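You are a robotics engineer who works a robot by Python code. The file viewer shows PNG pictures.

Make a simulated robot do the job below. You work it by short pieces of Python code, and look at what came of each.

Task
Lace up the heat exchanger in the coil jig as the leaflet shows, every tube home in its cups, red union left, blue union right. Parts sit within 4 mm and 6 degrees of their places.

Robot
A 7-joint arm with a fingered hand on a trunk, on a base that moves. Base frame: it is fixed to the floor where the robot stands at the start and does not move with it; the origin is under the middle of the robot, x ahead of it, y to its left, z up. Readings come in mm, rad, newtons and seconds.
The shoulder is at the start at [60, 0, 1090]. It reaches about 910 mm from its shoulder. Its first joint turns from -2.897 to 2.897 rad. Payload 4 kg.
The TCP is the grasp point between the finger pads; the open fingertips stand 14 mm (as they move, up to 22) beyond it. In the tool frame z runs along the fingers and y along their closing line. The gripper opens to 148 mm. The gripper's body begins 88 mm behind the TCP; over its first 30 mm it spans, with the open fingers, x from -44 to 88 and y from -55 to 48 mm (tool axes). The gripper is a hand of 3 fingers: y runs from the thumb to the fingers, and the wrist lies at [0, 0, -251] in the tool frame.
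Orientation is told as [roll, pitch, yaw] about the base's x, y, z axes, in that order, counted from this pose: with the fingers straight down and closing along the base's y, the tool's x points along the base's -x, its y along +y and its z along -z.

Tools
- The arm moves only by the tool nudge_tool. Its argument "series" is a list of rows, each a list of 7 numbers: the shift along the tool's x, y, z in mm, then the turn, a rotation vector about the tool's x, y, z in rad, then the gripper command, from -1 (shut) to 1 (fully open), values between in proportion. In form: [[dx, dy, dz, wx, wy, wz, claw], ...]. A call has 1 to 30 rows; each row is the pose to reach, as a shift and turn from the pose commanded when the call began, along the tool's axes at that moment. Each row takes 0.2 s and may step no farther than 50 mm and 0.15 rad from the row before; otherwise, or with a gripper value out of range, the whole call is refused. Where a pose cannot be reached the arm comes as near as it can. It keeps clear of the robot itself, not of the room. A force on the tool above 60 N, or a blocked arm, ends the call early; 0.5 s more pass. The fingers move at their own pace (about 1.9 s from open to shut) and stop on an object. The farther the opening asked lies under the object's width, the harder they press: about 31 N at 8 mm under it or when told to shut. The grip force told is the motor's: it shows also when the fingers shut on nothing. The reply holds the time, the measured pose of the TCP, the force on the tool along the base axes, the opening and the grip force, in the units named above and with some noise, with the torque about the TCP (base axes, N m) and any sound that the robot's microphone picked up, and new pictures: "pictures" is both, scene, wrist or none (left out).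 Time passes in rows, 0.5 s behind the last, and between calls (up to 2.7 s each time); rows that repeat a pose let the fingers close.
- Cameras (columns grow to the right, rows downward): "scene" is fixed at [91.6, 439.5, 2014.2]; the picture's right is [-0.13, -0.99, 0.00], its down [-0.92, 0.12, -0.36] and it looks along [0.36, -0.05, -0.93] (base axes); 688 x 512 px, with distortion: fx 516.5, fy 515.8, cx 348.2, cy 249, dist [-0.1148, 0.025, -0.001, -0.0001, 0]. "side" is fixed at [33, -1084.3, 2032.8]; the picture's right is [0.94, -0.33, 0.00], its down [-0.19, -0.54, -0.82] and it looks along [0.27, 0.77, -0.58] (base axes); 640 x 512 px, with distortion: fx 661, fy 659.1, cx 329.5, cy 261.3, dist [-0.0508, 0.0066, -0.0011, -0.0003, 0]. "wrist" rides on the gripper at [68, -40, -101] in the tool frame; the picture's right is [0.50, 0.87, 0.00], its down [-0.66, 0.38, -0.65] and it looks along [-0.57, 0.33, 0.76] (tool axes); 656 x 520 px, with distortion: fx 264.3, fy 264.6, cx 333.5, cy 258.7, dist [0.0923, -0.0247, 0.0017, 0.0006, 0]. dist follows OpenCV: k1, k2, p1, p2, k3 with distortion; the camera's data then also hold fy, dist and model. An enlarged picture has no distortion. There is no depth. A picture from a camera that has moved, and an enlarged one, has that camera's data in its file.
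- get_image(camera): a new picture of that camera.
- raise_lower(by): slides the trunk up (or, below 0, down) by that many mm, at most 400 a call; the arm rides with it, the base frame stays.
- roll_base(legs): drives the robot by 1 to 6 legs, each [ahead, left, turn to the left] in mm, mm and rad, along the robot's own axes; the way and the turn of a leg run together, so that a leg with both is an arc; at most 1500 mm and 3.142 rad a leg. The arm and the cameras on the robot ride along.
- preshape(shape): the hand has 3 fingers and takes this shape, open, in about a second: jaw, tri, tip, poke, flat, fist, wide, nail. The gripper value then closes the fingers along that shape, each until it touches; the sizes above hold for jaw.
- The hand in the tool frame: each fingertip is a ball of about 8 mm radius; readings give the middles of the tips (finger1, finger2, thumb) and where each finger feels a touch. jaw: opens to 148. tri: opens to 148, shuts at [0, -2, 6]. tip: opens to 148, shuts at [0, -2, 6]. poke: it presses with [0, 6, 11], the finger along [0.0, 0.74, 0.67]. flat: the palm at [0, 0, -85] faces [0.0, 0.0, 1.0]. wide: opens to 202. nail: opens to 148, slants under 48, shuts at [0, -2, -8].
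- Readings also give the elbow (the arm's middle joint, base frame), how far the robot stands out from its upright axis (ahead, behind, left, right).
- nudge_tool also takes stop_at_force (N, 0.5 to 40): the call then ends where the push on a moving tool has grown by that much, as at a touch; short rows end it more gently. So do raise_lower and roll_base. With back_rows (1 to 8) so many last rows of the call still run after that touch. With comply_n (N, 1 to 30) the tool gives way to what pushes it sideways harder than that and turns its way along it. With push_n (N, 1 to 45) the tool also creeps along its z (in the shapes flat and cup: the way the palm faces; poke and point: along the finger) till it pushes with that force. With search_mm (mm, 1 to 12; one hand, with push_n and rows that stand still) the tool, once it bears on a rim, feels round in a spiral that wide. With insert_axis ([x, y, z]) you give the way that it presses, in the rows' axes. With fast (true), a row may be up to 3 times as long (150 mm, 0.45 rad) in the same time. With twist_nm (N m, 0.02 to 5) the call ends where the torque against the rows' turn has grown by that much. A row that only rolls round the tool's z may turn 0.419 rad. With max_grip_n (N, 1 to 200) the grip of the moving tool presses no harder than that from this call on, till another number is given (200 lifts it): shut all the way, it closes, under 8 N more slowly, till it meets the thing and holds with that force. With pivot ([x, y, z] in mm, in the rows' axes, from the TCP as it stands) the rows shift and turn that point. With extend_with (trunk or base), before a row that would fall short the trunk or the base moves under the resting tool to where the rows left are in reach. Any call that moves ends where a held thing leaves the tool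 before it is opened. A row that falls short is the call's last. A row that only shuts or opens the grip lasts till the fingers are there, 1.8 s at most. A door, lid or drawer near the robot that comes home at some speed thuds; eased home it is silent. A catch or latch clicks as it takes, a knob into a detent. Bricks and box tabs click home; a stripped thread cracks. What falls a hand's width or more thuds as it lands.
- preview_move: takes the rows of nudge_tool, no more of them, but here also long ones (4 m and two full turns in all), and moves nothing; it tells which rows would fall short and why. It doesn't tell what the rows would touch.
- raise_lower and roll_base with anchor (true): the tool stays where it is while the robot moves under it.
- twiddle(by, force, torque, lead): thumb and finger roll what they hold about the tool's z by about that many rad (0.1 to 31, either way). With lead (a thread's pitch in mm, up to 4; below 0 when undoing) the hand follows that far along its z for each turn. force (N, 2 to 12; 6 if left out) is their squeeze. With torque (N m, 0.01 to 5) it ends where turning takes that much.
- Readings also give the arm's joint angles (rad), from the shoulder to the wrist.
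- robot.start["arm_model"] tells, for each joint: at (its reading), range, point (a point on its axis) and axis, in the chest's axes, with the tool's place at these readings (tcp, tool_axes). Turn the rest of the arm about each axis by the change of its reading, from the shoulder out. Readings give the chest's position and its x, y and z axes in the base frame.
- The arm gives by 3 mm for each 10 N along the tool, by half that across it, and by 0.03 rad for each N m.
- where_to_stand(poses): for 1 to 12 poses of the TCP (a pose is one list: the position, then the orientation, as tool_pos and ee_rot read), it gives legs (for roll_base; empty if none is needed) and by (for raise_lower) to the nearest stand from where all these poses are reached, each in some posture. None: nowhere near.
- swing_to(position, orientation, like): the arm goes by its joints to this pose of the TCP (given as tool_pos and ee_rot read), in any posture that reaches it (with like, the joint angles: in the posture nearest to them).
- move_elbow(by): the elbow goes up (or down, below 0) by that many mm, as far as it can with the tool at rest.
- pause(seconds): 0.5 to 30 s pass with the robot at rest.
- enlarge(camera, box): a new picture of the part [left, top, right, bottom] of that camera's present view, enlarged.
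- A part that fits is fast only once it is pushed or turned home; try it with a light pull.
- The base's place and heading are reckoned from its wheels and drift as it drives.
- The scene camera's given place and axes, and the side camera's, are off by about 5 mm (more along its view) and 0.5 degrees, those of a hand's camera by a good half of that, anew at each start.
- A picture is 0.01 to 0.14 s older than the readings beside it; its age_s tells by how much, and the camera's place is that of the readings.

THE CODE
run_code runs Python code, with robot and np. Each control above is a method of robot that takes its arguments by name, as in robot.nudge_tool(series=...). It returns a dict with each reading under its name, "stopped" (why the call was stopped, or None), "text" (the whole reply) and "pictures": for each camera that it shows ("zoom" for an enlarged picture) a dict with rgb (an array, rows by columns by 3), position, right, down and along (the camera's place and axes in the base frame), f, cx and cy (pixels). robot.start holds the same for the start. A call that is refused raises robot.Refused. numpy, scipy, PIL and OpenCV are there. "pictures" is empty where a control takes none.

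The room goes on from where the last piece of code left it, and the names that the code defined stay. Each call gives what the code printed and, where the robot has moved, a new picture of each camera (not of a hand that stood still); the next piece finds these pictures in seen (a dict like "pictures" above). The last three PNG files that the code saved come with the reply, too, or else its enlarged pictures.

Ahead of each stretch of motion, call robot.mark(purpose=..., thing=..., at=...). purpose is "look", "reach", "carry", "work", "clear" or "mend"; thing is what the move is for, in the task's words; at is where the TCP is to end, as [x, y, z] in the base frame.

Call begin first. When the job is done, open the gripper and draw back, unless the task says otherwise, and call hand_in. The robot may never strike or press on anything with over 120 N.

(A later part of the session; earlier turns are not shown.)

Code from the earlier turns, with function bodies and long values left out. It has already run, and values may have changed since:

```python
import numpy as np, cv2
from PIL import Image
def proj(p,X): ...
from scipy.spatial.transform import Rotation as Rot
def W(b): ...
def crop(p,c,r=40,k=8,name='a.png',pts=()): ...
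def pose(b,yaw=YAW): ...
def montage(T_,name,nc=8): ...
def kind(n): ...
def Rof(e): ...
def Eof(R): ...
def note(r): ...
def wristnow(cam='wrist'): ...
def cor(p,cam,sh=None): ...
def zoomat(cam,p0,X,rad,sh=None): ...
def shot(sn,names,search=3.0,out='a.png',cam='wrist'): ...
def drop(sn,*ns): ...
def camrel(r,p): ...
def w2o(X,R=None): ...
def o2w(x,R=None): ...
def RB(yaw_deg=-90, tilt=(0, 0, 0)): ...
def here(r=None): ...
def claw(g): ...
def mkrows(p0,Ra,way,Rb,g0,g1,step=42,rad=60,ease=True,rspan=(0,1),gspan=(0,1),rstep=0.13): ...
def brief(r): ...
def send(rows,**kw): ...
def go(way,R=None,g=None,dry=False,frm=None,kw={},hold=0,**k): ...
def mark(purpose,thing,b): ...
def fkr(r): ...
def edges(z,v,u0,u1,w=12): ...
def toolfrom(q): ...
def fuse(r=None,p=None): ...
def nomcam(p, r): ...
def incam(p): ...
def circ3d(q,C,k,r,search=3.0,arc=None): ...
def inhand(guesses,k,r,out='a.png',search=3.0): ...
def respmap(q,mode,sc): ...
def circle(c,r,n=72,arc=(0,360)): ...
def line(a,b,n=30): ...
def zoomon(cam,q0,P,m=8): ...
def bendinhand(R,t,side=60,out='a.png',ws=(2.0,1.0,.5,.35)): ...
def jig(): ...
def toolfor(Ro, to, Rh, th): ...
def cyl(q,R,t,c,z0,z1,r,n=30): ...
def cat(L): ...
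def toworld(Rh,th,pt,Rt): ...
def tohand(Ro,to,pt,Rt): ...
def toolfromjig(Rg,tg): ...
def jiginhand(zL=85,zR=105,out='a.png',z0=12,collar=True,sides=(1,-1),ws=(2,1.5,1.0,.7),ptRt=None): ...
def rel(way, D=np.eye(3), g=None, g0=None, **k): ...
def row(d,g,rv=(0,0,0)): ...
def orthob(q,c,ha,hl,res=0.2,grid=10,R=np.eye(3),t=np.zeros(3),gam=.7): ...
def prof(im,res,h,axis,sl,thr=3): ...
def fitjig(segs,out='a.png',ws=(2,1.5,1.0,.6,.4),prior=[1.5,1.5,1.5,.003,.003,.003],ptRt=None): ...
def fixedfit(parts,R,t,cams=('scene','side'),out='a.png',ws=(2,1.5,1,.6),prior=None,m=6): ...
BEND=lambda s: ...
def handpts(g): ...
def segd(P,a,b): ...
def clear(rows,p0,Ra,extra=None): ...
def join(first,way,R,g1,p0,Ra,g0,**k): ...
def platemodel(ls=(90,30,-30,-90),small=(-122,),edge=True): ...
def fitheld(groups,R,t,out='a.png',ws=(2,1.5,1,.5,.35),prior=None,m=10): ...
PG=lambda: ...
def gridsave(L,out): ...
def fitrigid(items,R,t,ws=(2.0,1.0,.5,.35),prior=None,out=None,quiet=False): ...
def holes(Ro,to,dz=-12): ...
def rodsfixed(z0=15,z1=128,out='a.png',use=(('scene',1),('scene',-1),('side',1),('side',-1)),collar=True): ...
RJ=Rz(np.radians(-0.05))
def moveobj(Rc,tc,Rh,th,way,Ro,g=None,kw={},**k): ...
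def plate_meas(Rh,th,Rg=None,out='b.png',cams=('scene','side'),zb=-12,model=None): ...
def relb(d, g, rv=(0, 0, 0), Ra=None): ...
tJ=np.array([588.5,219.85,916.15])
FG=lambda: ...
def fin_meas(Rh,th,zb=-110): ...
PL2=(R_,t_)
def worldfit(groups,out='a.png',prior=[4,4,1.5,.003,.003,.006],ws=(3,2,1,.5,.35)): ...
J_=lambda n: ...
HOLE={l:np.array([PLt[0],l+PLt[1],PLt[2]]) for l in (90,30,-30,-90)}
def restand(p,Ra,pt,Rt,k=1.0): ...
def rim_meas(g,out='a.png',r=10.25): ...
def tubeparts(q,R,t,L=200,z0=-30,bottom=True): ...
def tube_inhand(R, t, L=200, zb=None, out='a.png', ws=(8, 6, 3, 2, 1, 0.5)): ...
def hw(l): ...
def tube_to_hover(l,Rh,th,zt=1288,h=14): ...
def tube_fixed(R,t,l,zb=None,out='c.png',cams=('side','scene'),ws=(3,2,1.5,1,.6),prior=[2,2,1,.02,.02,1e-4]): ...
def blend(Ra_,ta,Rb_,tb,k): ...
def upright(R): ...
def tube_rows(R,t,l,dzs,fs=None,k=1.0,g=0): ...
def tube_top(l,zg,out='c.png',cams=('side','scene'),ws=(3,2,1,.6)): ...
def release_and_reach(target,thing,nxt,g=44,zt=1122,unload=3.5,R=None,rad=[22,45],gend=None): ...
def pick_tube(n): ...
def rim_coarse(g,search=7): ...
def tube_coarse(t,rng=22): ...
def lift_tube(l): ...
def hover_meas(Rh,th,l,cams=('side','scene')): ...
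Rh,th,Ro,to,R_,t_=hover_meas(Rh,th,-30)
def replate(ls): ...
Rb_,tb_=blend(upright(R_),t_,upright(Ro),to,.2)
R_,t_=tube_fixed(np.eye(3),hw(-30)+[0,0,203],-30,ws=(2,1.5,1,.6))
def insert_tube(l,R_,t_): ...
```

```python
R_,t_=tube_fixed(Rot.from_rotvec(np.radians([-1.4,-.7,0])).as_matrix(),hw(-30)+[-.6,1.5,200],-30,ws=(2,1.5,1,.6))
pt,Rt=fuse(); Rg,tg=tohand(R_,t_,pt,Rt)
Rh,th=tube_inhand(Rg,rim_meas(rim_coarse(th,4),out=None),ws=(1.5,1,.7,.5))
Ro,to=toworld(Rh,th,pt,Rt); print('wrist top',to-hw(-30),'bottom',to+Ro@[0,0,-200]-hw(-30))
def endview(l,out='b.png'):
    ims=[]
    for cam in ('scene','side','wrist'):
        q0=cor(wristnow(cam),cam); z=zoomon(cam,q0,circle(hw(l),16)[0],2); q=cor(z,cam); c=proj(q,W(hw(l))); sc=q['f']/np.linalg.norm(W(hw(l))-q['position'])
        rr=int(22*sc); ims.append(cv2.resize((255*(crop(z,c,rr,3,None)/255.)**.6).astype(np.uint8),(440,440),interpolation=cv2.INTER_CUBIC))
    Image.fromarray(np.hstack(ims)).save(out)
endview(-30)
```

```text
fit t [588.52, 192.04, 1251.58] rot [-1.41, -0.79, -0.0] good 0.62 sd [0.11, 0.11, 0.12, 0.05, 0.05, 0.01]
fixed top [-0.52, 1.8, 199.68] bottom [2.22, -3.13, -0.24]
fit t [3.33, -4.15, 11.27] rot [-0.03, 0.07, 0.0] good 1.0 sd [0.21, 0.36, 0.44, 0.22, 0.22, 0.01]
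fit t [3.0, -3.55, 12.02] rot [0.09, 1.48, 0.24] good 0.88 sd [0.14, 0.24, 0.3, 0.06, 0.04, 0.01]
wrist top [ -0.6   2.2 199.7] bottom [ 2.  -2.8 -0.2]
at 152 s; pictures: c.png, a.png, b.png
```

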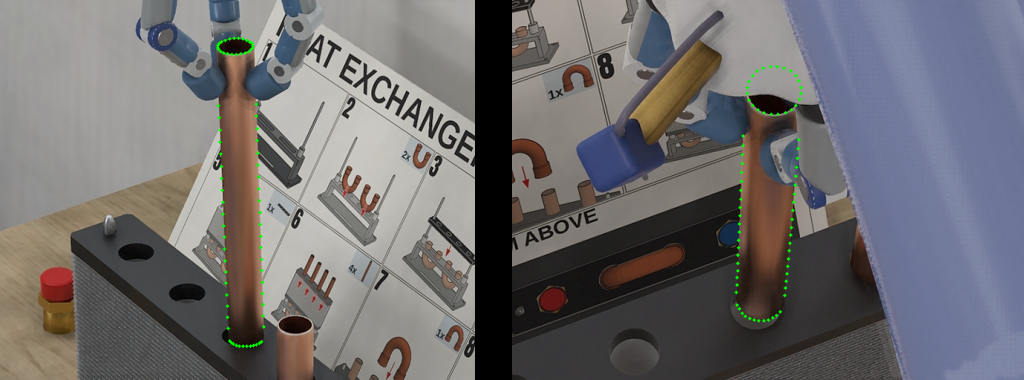

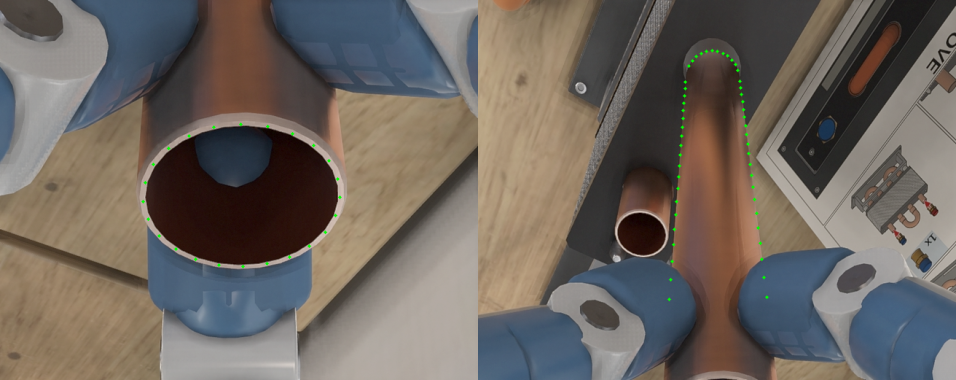

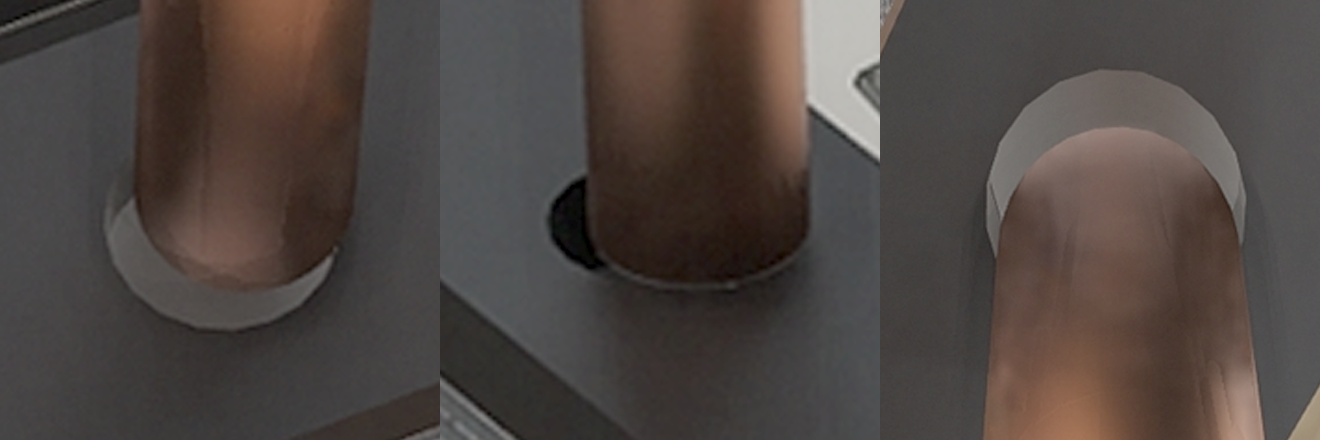

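```python
mark('mend','tube',hw(-30)+[0,0,191])
Ra=fuse()[1]
r=send([relb([0,0,2],0,Ra=Ra),relb([.3,-.8,3.2],0,Ra=Ra)])
def both(l,Rg,tg):
    global Rh,th
    R_,t_=tube_fixed(Rg,tg,l,ws=(3,2,1.5,1,.6))
    pt,Rt=fuse(); Rg,tg=tohand(R_,t_,pt,Rt)
    Rh,th=tube_inhand(Rg,th,ws=(1.5,1,.7,.5))
    Ro,to=toworld(Rh,th,pt,Rt); print('wrist top',to-hw(l),'bottom',to+Ro@[0,0,-200]-hw(l)); endview(l)
    return R_,t_
R_,t_=both(-30,Rot.from_rotvec(np.radians([-.8,-.4,0])).as_matrix(),hw(-30)+[0,.8,202.5])
```

```text
t 152.5 stop None | bench [ 585.6  195.6 1242.6] rot [-1.67, -2.12, -0.24] | F [ 0.2 -0.1 -1.4] M [0.0, 0.04, -0.01] gap 19.6 grip 25.7 tips [[12.4, 6.7, 5.4], [-15.4, 8.9, 4.3], [-0.3, -13.4, 4.1]]
    ['touch: [[8.2, 6.1, 4.8], [-12.1, 7.9, 3.9], [-0.9, -7.6, 3.5]]', "joints allow a turn about the tool's z of: [3.142, -2.967]"]
fit t [588.55, 192.04, 1254.19] rot [-1.25, -1.0, -0.0] good 0.67 sd [0.1, 0.1, 0.1, 0.04, 0.04, 0.01]
fixed top [-0.49, 1.8, 202.29] bottom [3.01, -2.57, 2.37]
fit t [2.92, -3.63, 11.87] rot [0.28, 1.28, 0.24] good 0.92 sd [0.14, 0.25, 0.3, 0.06, 0.04, 0.01]
wrist top [ -0.9   2.5 202.2] bottom [ 2.3 -1.7  2.3]
at 152 s; pictures: scene, wrist, side, c.png, a.png, b.png
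```

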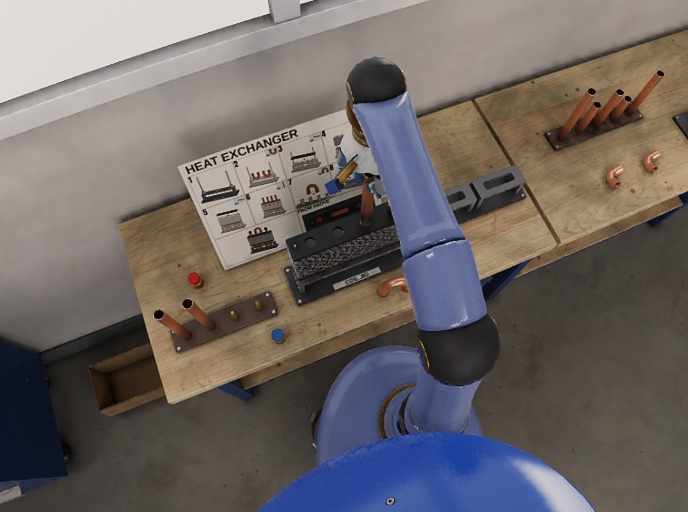

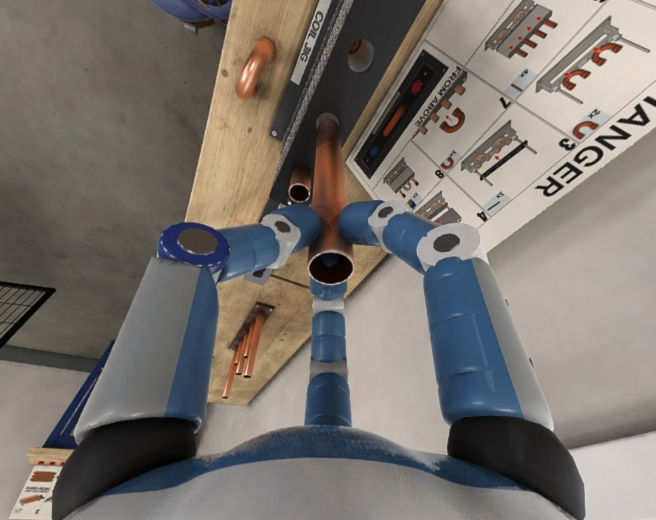

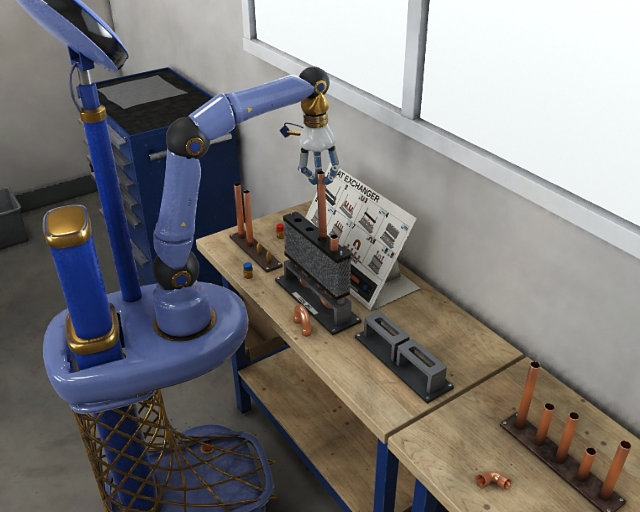

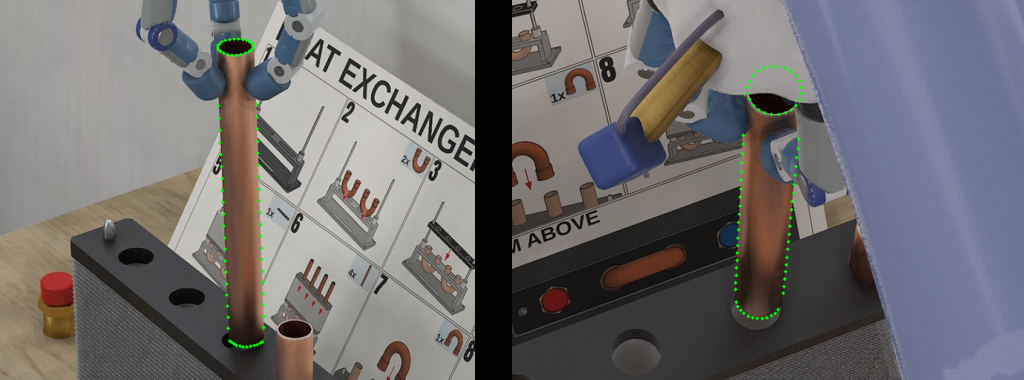

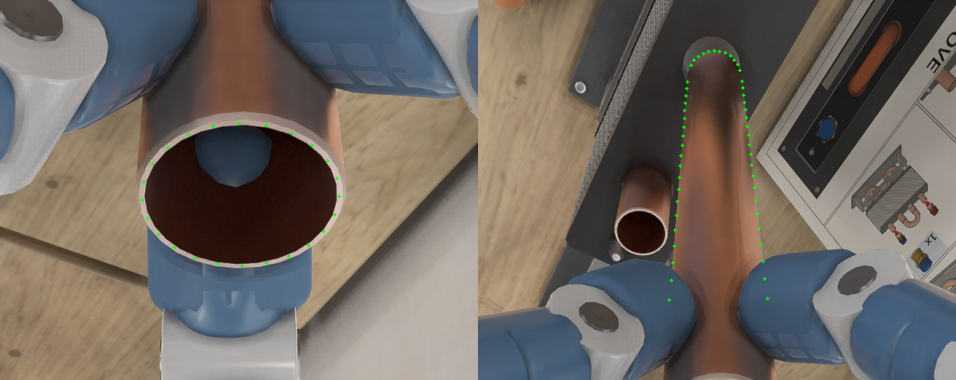

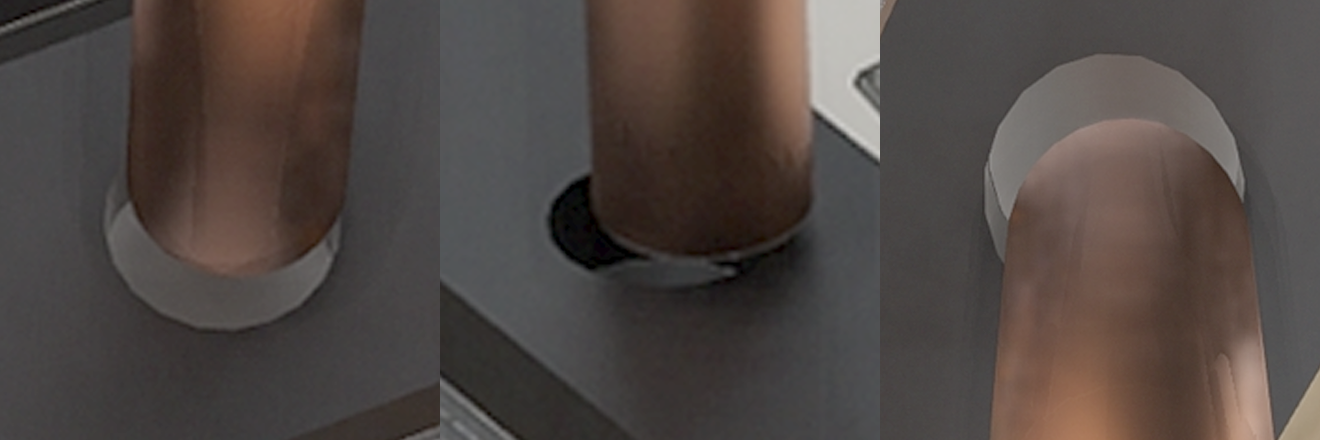

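```python
r=send(tube_rows(R_,t_,-30,(0,.3),(.6,1),k=1.0))
R_,t_=both(-30,np.eye(3),hw(-30)+[0,0,202])
```

```text
shift [ 0.3 -1.5 -0. ] turn [ 1.2  1.  -0. ]
t 153.4 stop None | bench [ 586.7  193.  1242.4] rot [-0.12, -1.09, -0.27] | F [-0.8  0.1 -1. ] M [0.0, 0.01, 0.0] gap 20.2 grip 25.4 tips [[11.8, 8.5, 4.4], [-15.4, 8.9, 4.3], [-0.3, -13.4, 4.1]]
    ['touch: [[7.9, 6.4, 4.9], [-11.6, 7.5, 3.6], [-0.4, -7.2, 4.1]]', "joints allow a turn about the tool's z of: [3.142, -2.967]"]
fit t [589.77, 189.37, 1253.92] rot [0.22, 0.34, 0.0] good 0.72 sd [0.1, 0.09, 0.1, 0.04, 0.04, 0.01]
fixed top [0.73, -0.87, 202.02] bottom [-0.47, -0.09, 2.03]
fit t [2.97, -3.6, 11.97] rot [0.19, 1.73, 0.27] good 0.87 sd [0.14, 0.24, 0.3, 0.06, 0.05, 0.01]
wrist top [  0.1  -1.1 201.6] bottom [-1.8 -0.3  1.6]
at 153 s; pictures: scene, wrist, side, c.png, a.png, b.png
```

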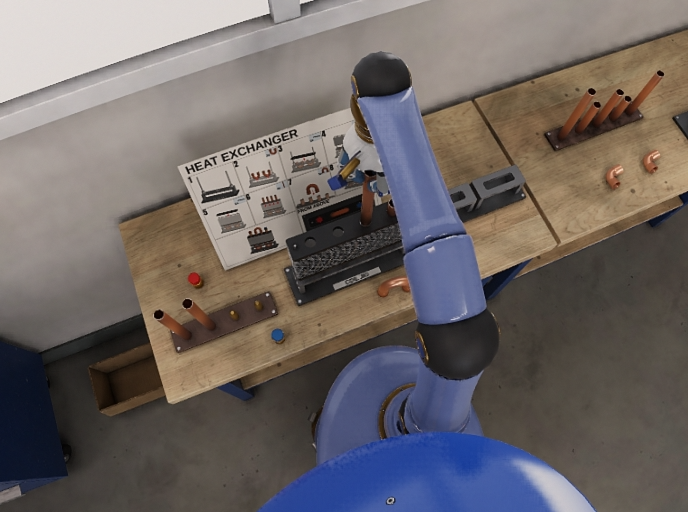

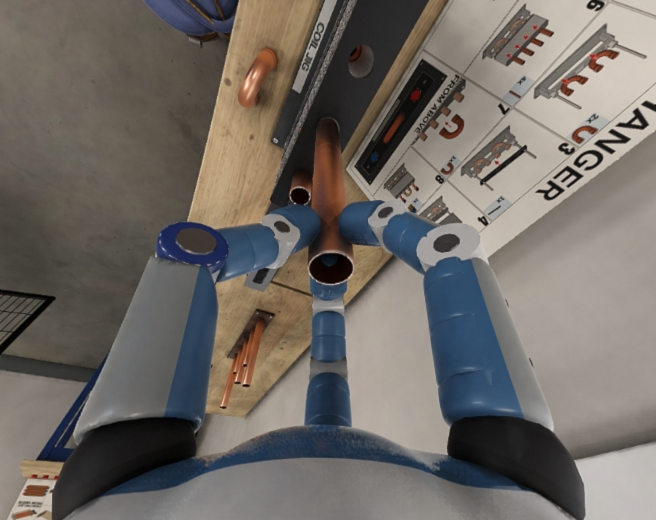

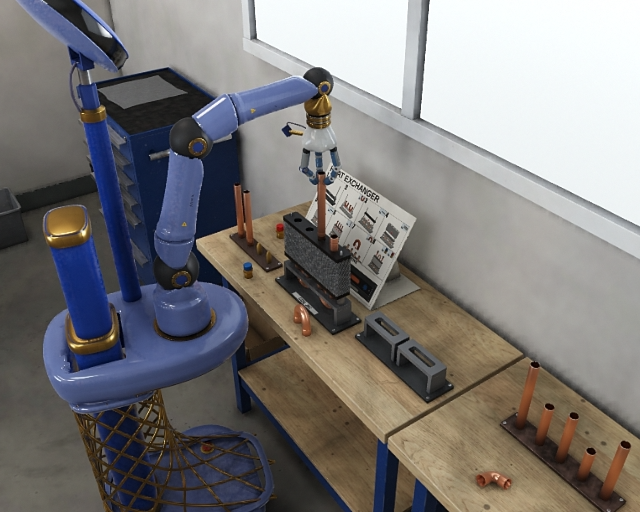

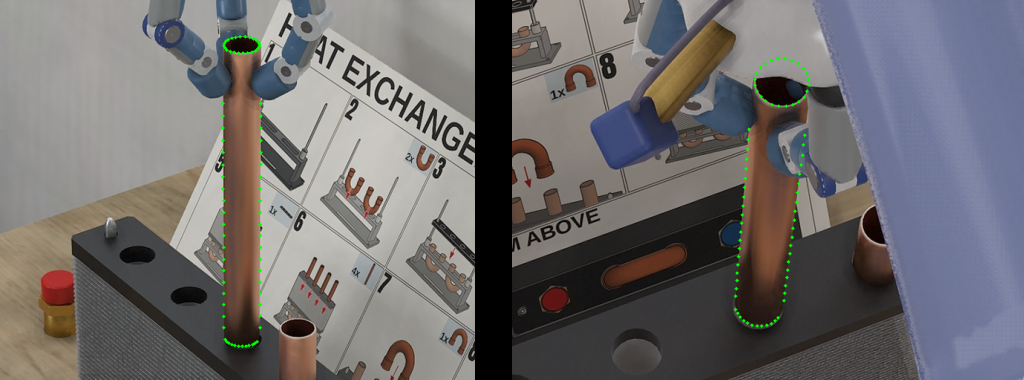

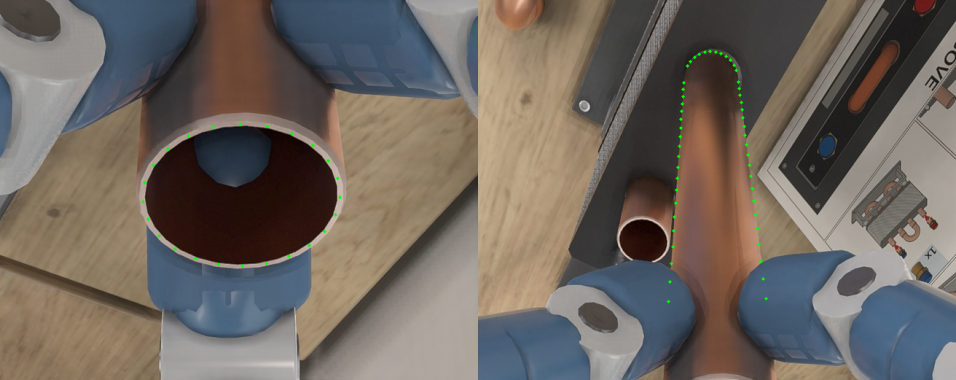

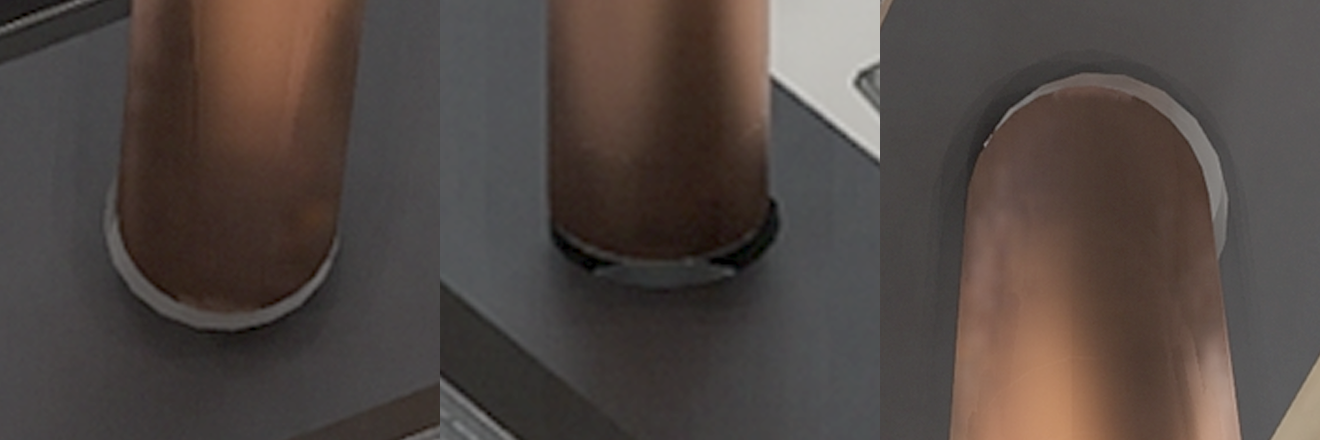

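```python
mark('carry','tube',hw(-30)+[0,0,29])
Ra=fuse()[1]
r=send([relb([.55,.4,-z],0,Ra=Ra) for z in (.3,1,2,3,4.5,6,8)],stop_at_force=2.5)
zt=202-(1242.4-fuse()[0][2])
R_,t_=tube_fixed(np.eye(3),hw(-30)+[.7,-.5,zt],-30,zb=zt-5,ws=(2,1.5,1,.6),prior=[1.5,1.5,1,.004,.004,1e-4]); endview(-30)
```

```text
t 155.1 stop stopped in row 6: the force on the tool changed by as much as was asked; the commanded pose now lies on the row's line, as far along as the tool got | bench [ 589.1  194.2 1239.5] rot [-0.0, -1.09, -0.21] | F [-0.7 -0.  -1.7] M [-0.01, -0.02, 0.01] gap 20.0 grip 26.5 tips [[11.7, 6.6, 4.8], [-15.4, 8.9, 4.3], [-0.3, -13.4, 4.1]]
    ['touch: [[7.7, 6.7, 4.3], [-11.8, 7.3, 3.3], [-1.0, -7.6, 4.0]]', "joints allow a turn about the tool's z of: [3.142, -2.967]", "stopped in row 6: the force on the tool changed by as much as was asked; the commanded pose now lies on the row's line, as far along as the tool got"]
fit t [591.2, 190.55, 1252.06] rot [0.03, -0.12, -0.0] good 0.74 sd [0.11, 0.1, 0.13, 0.05, 0.06, 0.01]
fixed top [2.16, 0.31, 200.16] bottom [2.57, 0.4, 0.16]
at 155 s; pictures: scene, wrist, side, c.png, b.png
```

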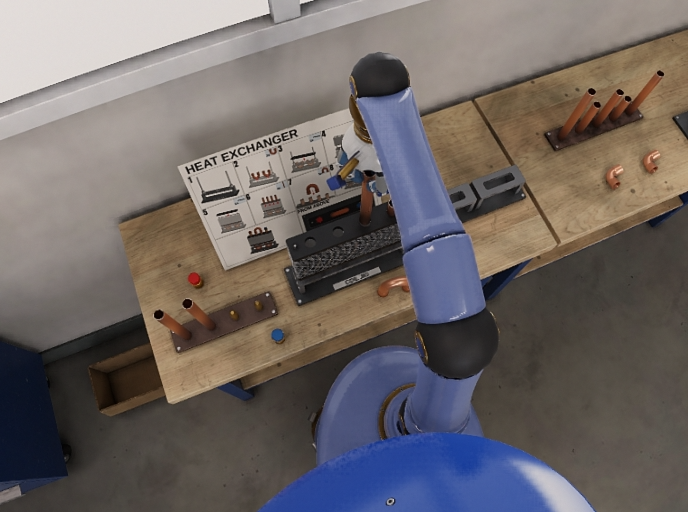

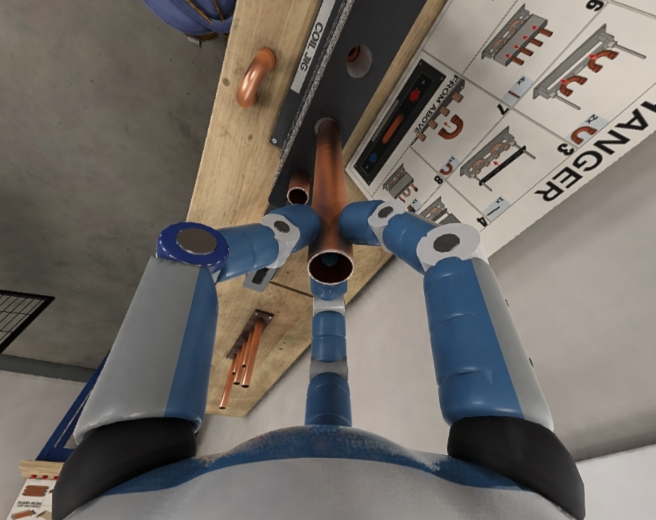

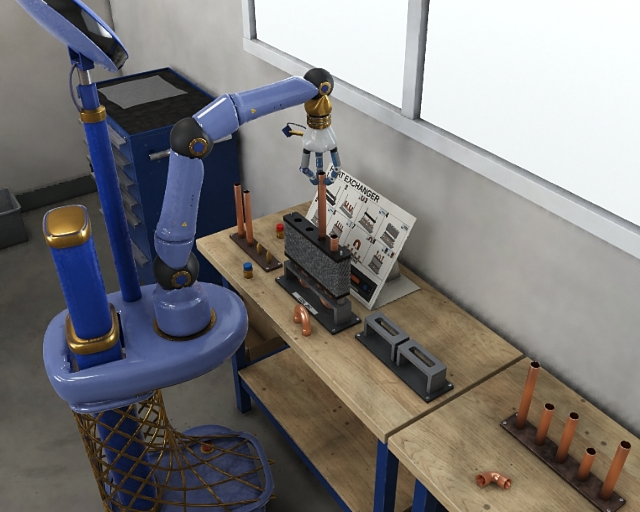

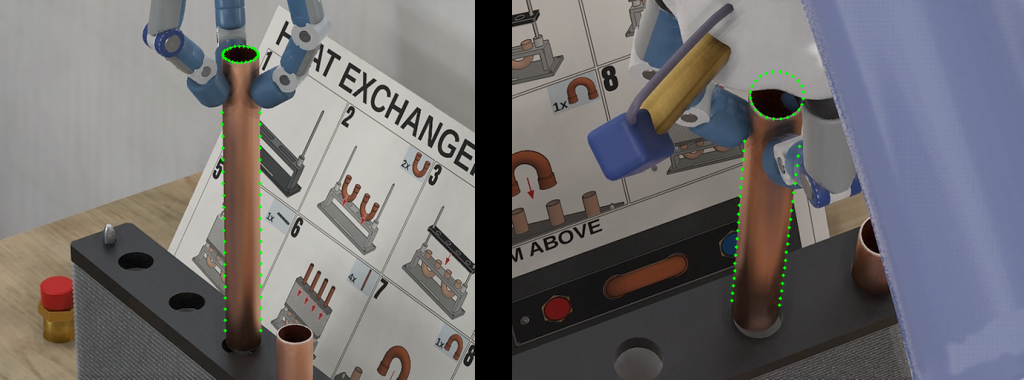

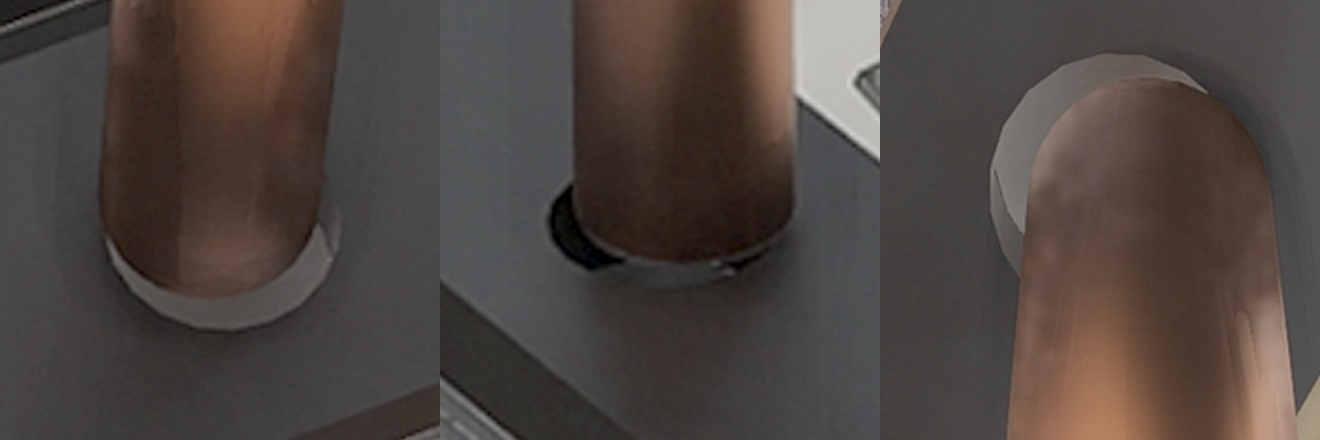

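```python
def endpose(l,Rg,tg,ws=(3,2,1.5,1,.6),zb=None):
    R_,t_=tube_fixed(Rg,tg,l,ws=ws,zb=zb); return R_,t_
def tube_goto(R,t,l,goals,g=0):
    """rows for a list of (end offset from the hole, lean vector in rad: where the top leans)"""
    pt,Ra=fuse(); b=t+R@[0,0,-200]; rows=[]
    for off,lean in goals:
        Rn=Rot.from_rotvec([-lean[1],lean[0],0]).as_matrix(); D=Rn@upright(R).T
        rows.append(relb(hw(l)+off+D@(pt-b)-pt,g,Rot.from_matrix(D).as_rotvec(),Ra))
    return rows
def leanR(lean): return Rot.from_rotvec([-lean[1],lean[0],0]).as_matrix()
R_,t_=endpose(-30,Rot.from_rotvec(np.radians([.2,-.3,0])).as_matrix(),hw(-30)+[2.2,.3,200.3])
u=np.array([1.,0,0]); LEAN=-np.radians(6)*u[:2]
mark('mend','tube',hw(-30)+[-20,0,190])
r=send(tube_goto(R_,t_,-30,[(u*2.6+[0,0,z],LEAN*f) for z,f in ((1.8,.15),(2.2,.5),(2,.85),(1.5,1))]))
Rg=leanR(LEAN); R_,t_=endpose(-30,Rg,hw(-30)+u*2.6+[0,0,1.5]+Rg@[0,0,200]); endview(-30)
```

```text
fit t [591.33, 190.58, 1251.92] rot [0.04, -0.14, 0.0] good 0.66 sd [0.1, 0.1, 0.11, 0.04, 0.04, 0.01]
fixed top [2.29, 0.34, 200.02] bottom [2.77, 0.49, 0.02]
t 156.4 stop None | bench [ 568.3  192.7 1239.7] rot [-0.01, -6.88, -0.21] | F [-0.1 -0.6 -1.5] M [0.02, 0.03, -0.02] gap 18.5 grip 26.0 tips [[12.2, 7.7, 4.3], [-15.4, 8.9, 4.3], [-0.3, -13.4, 4.1]]
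    ['touch: [[8.3, 6.0, 5.4], [-10.9, 8.4, 4.1], [-0.7, -8.1, 5.3]]', "joints allow a turn about the tool's z of: [3.142, -2.793]"]
fit t [570.32, 189.96, 1252.01] rot [-0.67, -5.97, 0.04] good 0.66 sd [0.1, 0.1, 0.11, 0.05, 0.04, 0.01]
fixed top [-18.72, -0.28, 200.11] bottom [2.09, -2.6, 1.21]
at 156 s; pictures: scene, wrist, side, c.png, b.png
```

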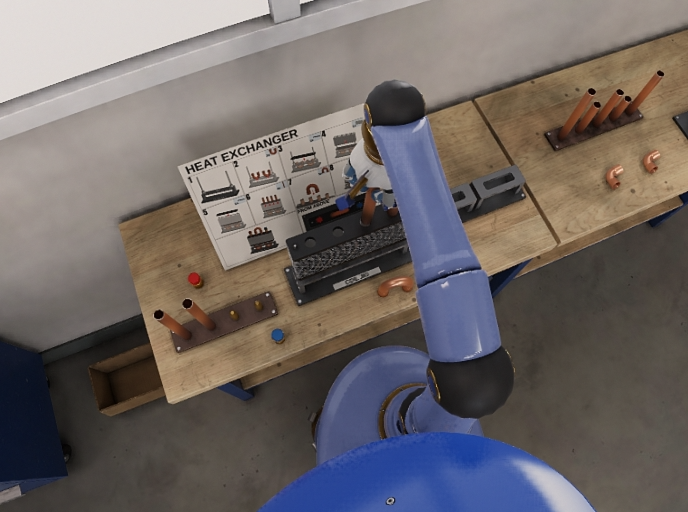

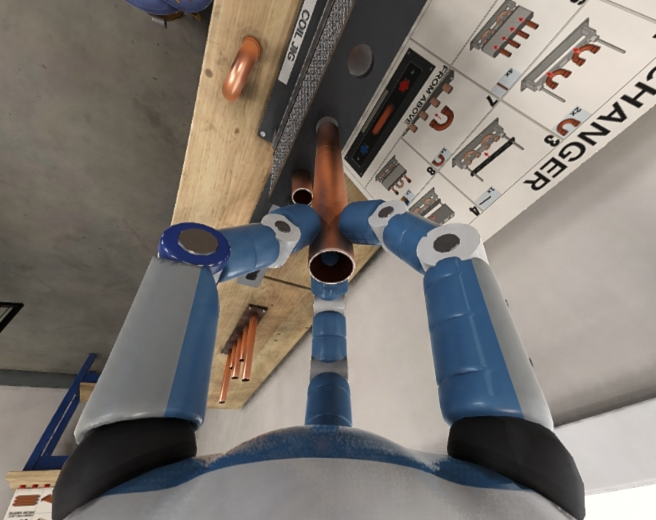

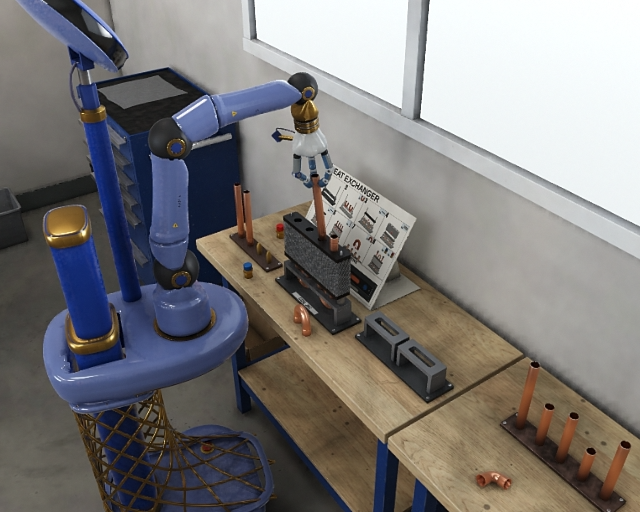

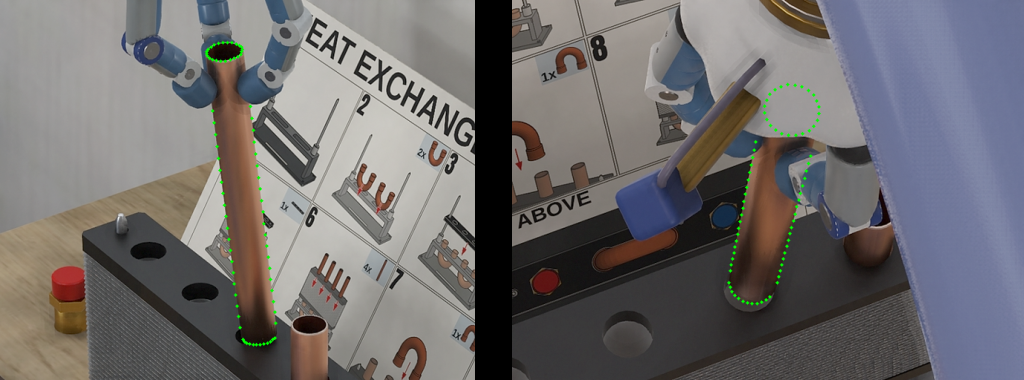

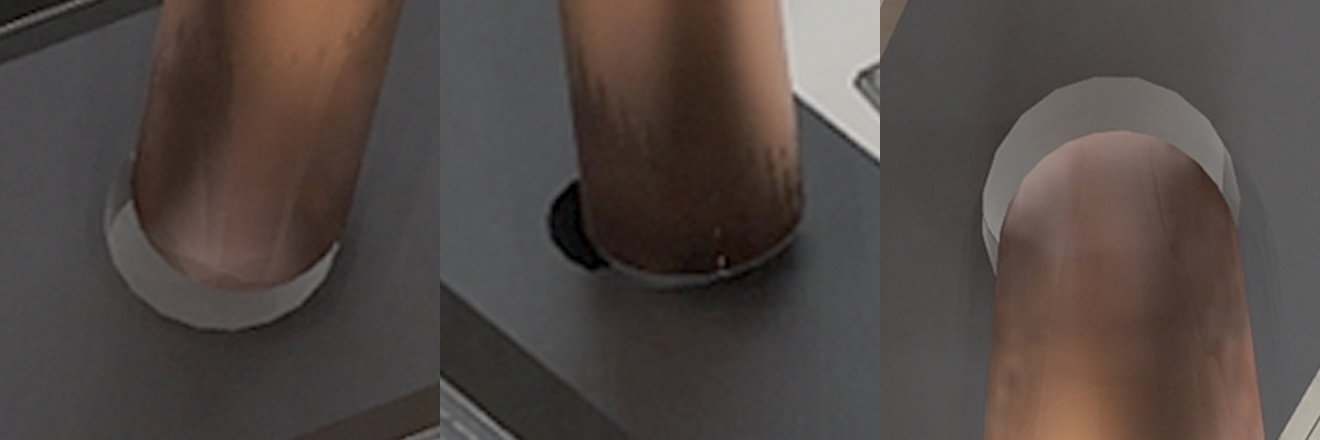

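```python
lean=(R_@[0,0,1])[:2]
r=send(tube_goto(R_,t_,-30,[(np.array(o,float),lean) for o in ([2.2,-.8,1.0],[1.8,0,.5],[.8,0,0],[-.3,0,-.6],[-1.2,0,-1.5],[-1.5,0,-2.8],[-1.5,0,-4.2])]),stop_at_force=3.5)
p=fuse()[0]; tg=t_+(p-[568.3,192.7,1239.7])
R_,t_=endpose(-30,R_,tg,zb=190); endview(-30)
```

```text
t 158.3 stop None | bench [ 565.1  195.8 1234.5] rot [-0.01, -6.88, -0.21] | F [ 1.   0.  -0.6] M [-0.01, 0.0, 0.0] gap 18.7 grip 25.8 tips [[12.2, 7.7, 4.3], [-15.4, 8.9, 4.3], [0.0, -13.0, 4.9]]
    ['touch: [[8.7, 6.8, 4.4], [-11.3, 8.1, 3.6], [-1.2, -8.1, 4.1]]', "joints allow a turn about the tool's z of: [3.142, -2.793]"]
fit t [565.81, 192.74, 1247.03] rot [-0.74, -6.58, 0.04] good 0.64 sd [0.12, 0.13, 0.15, 0.07, 0.07, 0.01]
fixed top [-23.23, 2.5, 195.13] bottom [-0.32, -0.08, -3.54]
at 158 s; pictures: scene, wrist, side, c.png, b.png
```

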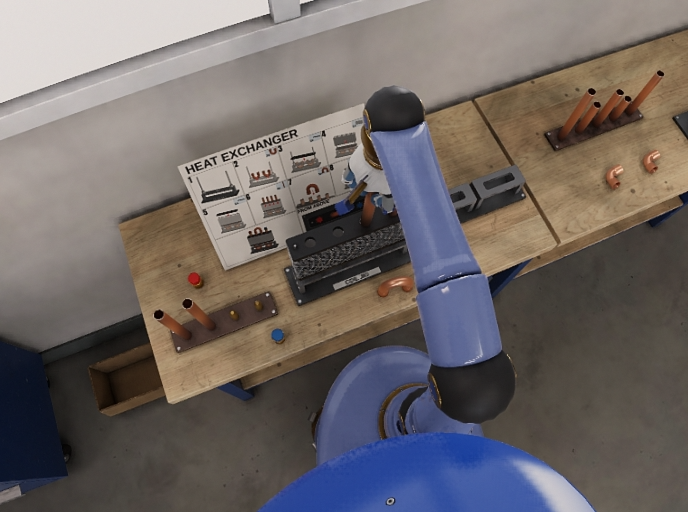

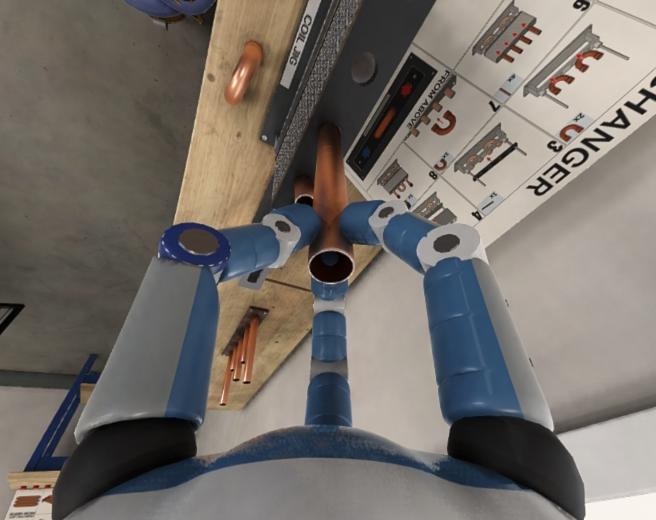

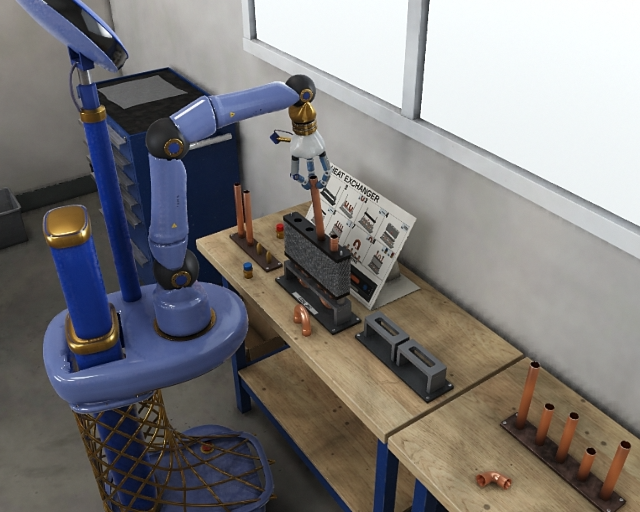

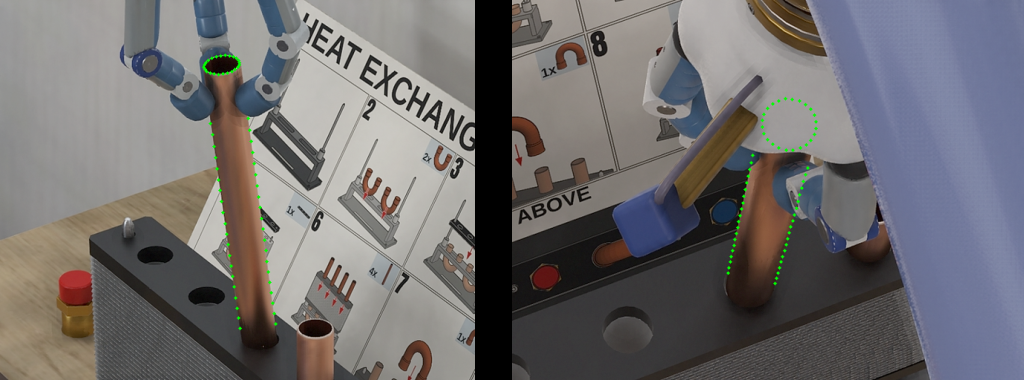

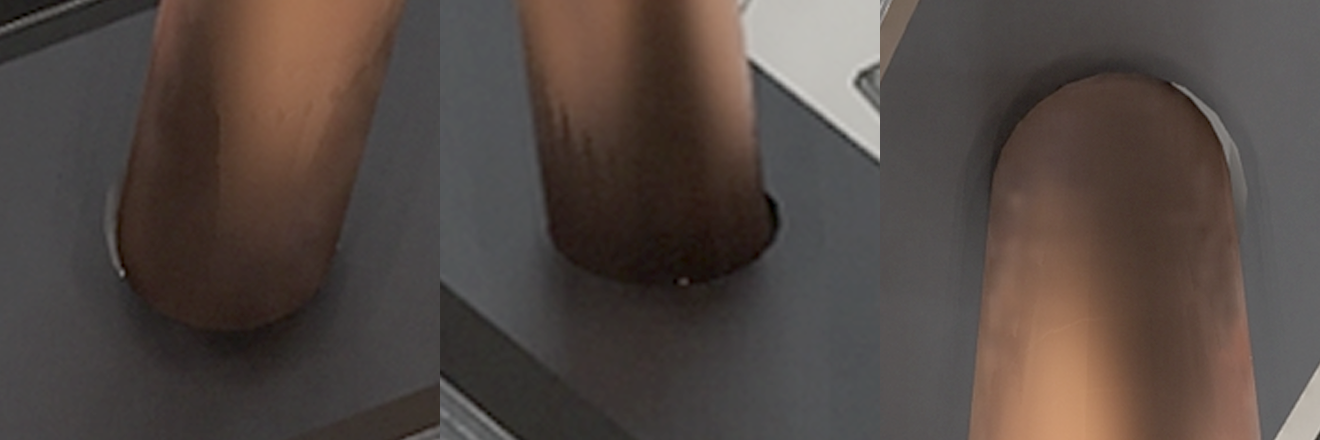

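```python
mark('carry','tube',hw(-30)+[0,0,29])
lean=(R_@[0,0,1])[:2]
goals=[(np.array([-.2,0,z]),lean*f) for z,f in ((-4,.85),(-4.5,.65),(-5,.45),(-6,.25),(-7.5,.1),(-9,0),(-11,0),(-14,0),(-18,0),(-23,0),(-28,0),(-33,0),(-38,0),(-43,0))]
r=send(tube_goto(R_,t_,-30,goals),stop_at_force=5)
zt=fuse()[0][2]+11.8-hw(-30)[2]
R_,t_=tube_fixed(np.eye(3),hw(-30)+[0,0,zt],-30,zb=zt-5,ws=(3,2,1.5,1,.6),prior=[1.5,1.5,1,.006,.006,1e-4])
```

```text
t 161.6 stop None | bench [ 586.2  193.6 1197.1] rot [0.23, -0.69, -0.16] | F [ 0.1  0.4 -1.4] M [0.02, 0.0, 0.0] gap 18.7 grip 26.4 tips [[12.2, 7.7, 4.3], [-15.4, 8.9, 4.3], [0.0, -13.0, 4.9]]
    ['touch: [[9.0, 6.6, 4.8], [-11.6, 7.6, 3.9], [-0.8, -9.1, 4.8]]', "joints allow a turn about the tool's z of: [3.142, -2.793]"]
fit t [589.75, 190.77, 1208.9] rot [-0.28, -0.08, -0.0] good 0.72 sd [0.11, 0.1, 0.14, 0.07, 0.08, 0.01]
fixed top [0.71, 0.53, 157.0] bottom [0.99, -0.46, -43.0]
at 162 s; pictures: scene, wrist, side, c.png
```

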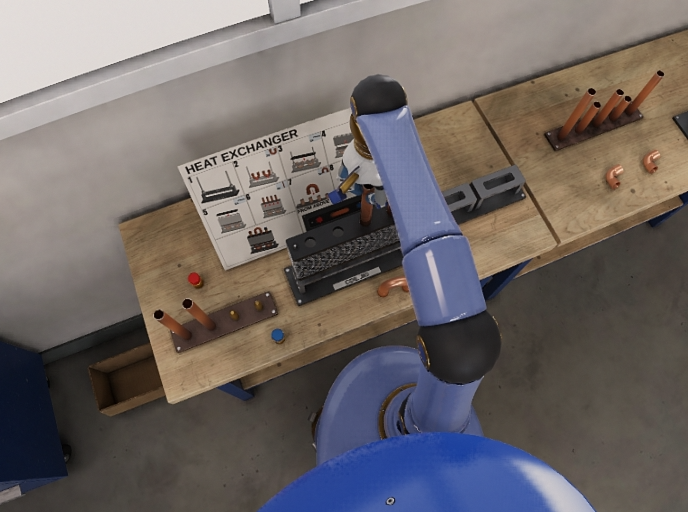

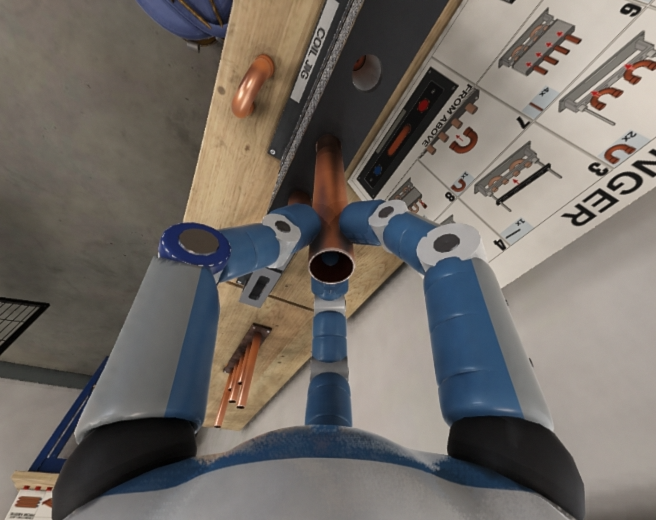

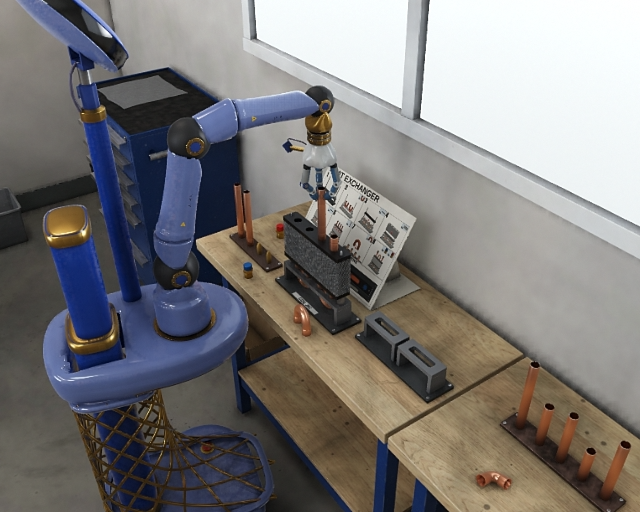

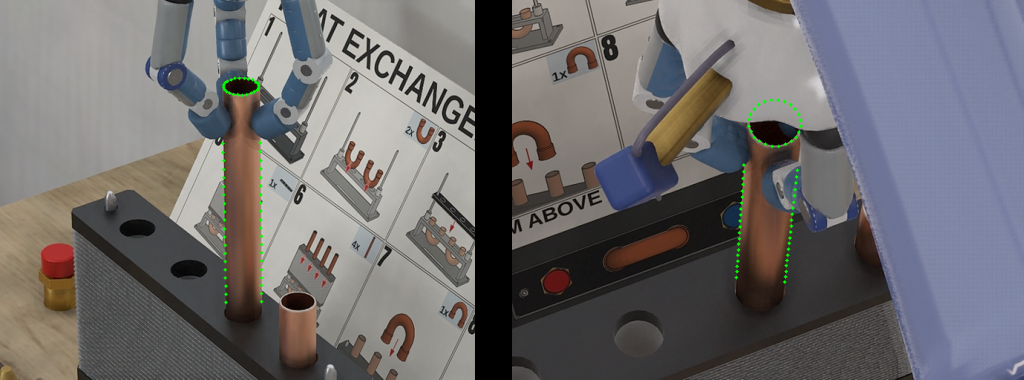

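```python
def finish_tube(l,t_,F=11):
    p0,Ra=fuse(); ztop=(t_-hw(l))[2]; e=(t_-hw(l))*[1,1,0]+[.3,0,0]; D=ztop-39.8
    zs=list(np.linspace(5,D-3,int(np.ceil((D-3)/5))))+[D,D+2,D+4]
    r=send([relb(-e*.7*min(1,z/15)+[0,0,-z],0,Ra=Ra) for z in zs],stop_at_force=F)
    t=tube_top(l,ztop-(p0[2]-fuse()[0][2]),out='b.png')
    return abs((t-hw(l))[2]-39.8)<0.8
print(finish_tube(-30,t_))
```

```text
t 166.8 stop stopped in row 23: the force on the tool changed by as much as was asked; the commanded pose now lies on the row's line, as far along as the tool got | bench [ 585.9  183.4 1090. ] rot [-0.17, -0.63, -0.56] | F [  1.9 -21.2  -2.8] M [-0.12, 0.16, 0.05] gap 13.5 grip 26.6 tips [[-8.8, 8.4, -3.8], [-4.8, -2.5, -1.3], [0.5, -8.2, 1.8]]
    ['touch: [[9.6, 11.7, -12.1], -, [1.6, -6.9, 4.7]]', "joints allow a turn about the tool's z of: [3.142, -2.967]", "stopped in row 23: the force on the tool changed by as much as was asked; the commanded pose now lies on the row's line, as far along as the tool got"]
fit t [585.9, 192.71, 1102.02] rot [-0.0, -0.01, -0.0] good 0.67 sd [0.14, 0.11, 0.16, 0.11, 0.11, 0.01]
top -30 [-3.14, 2.47, 50.12]
False
at 167 s; pictures: scene, wrist, side, b.png
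```

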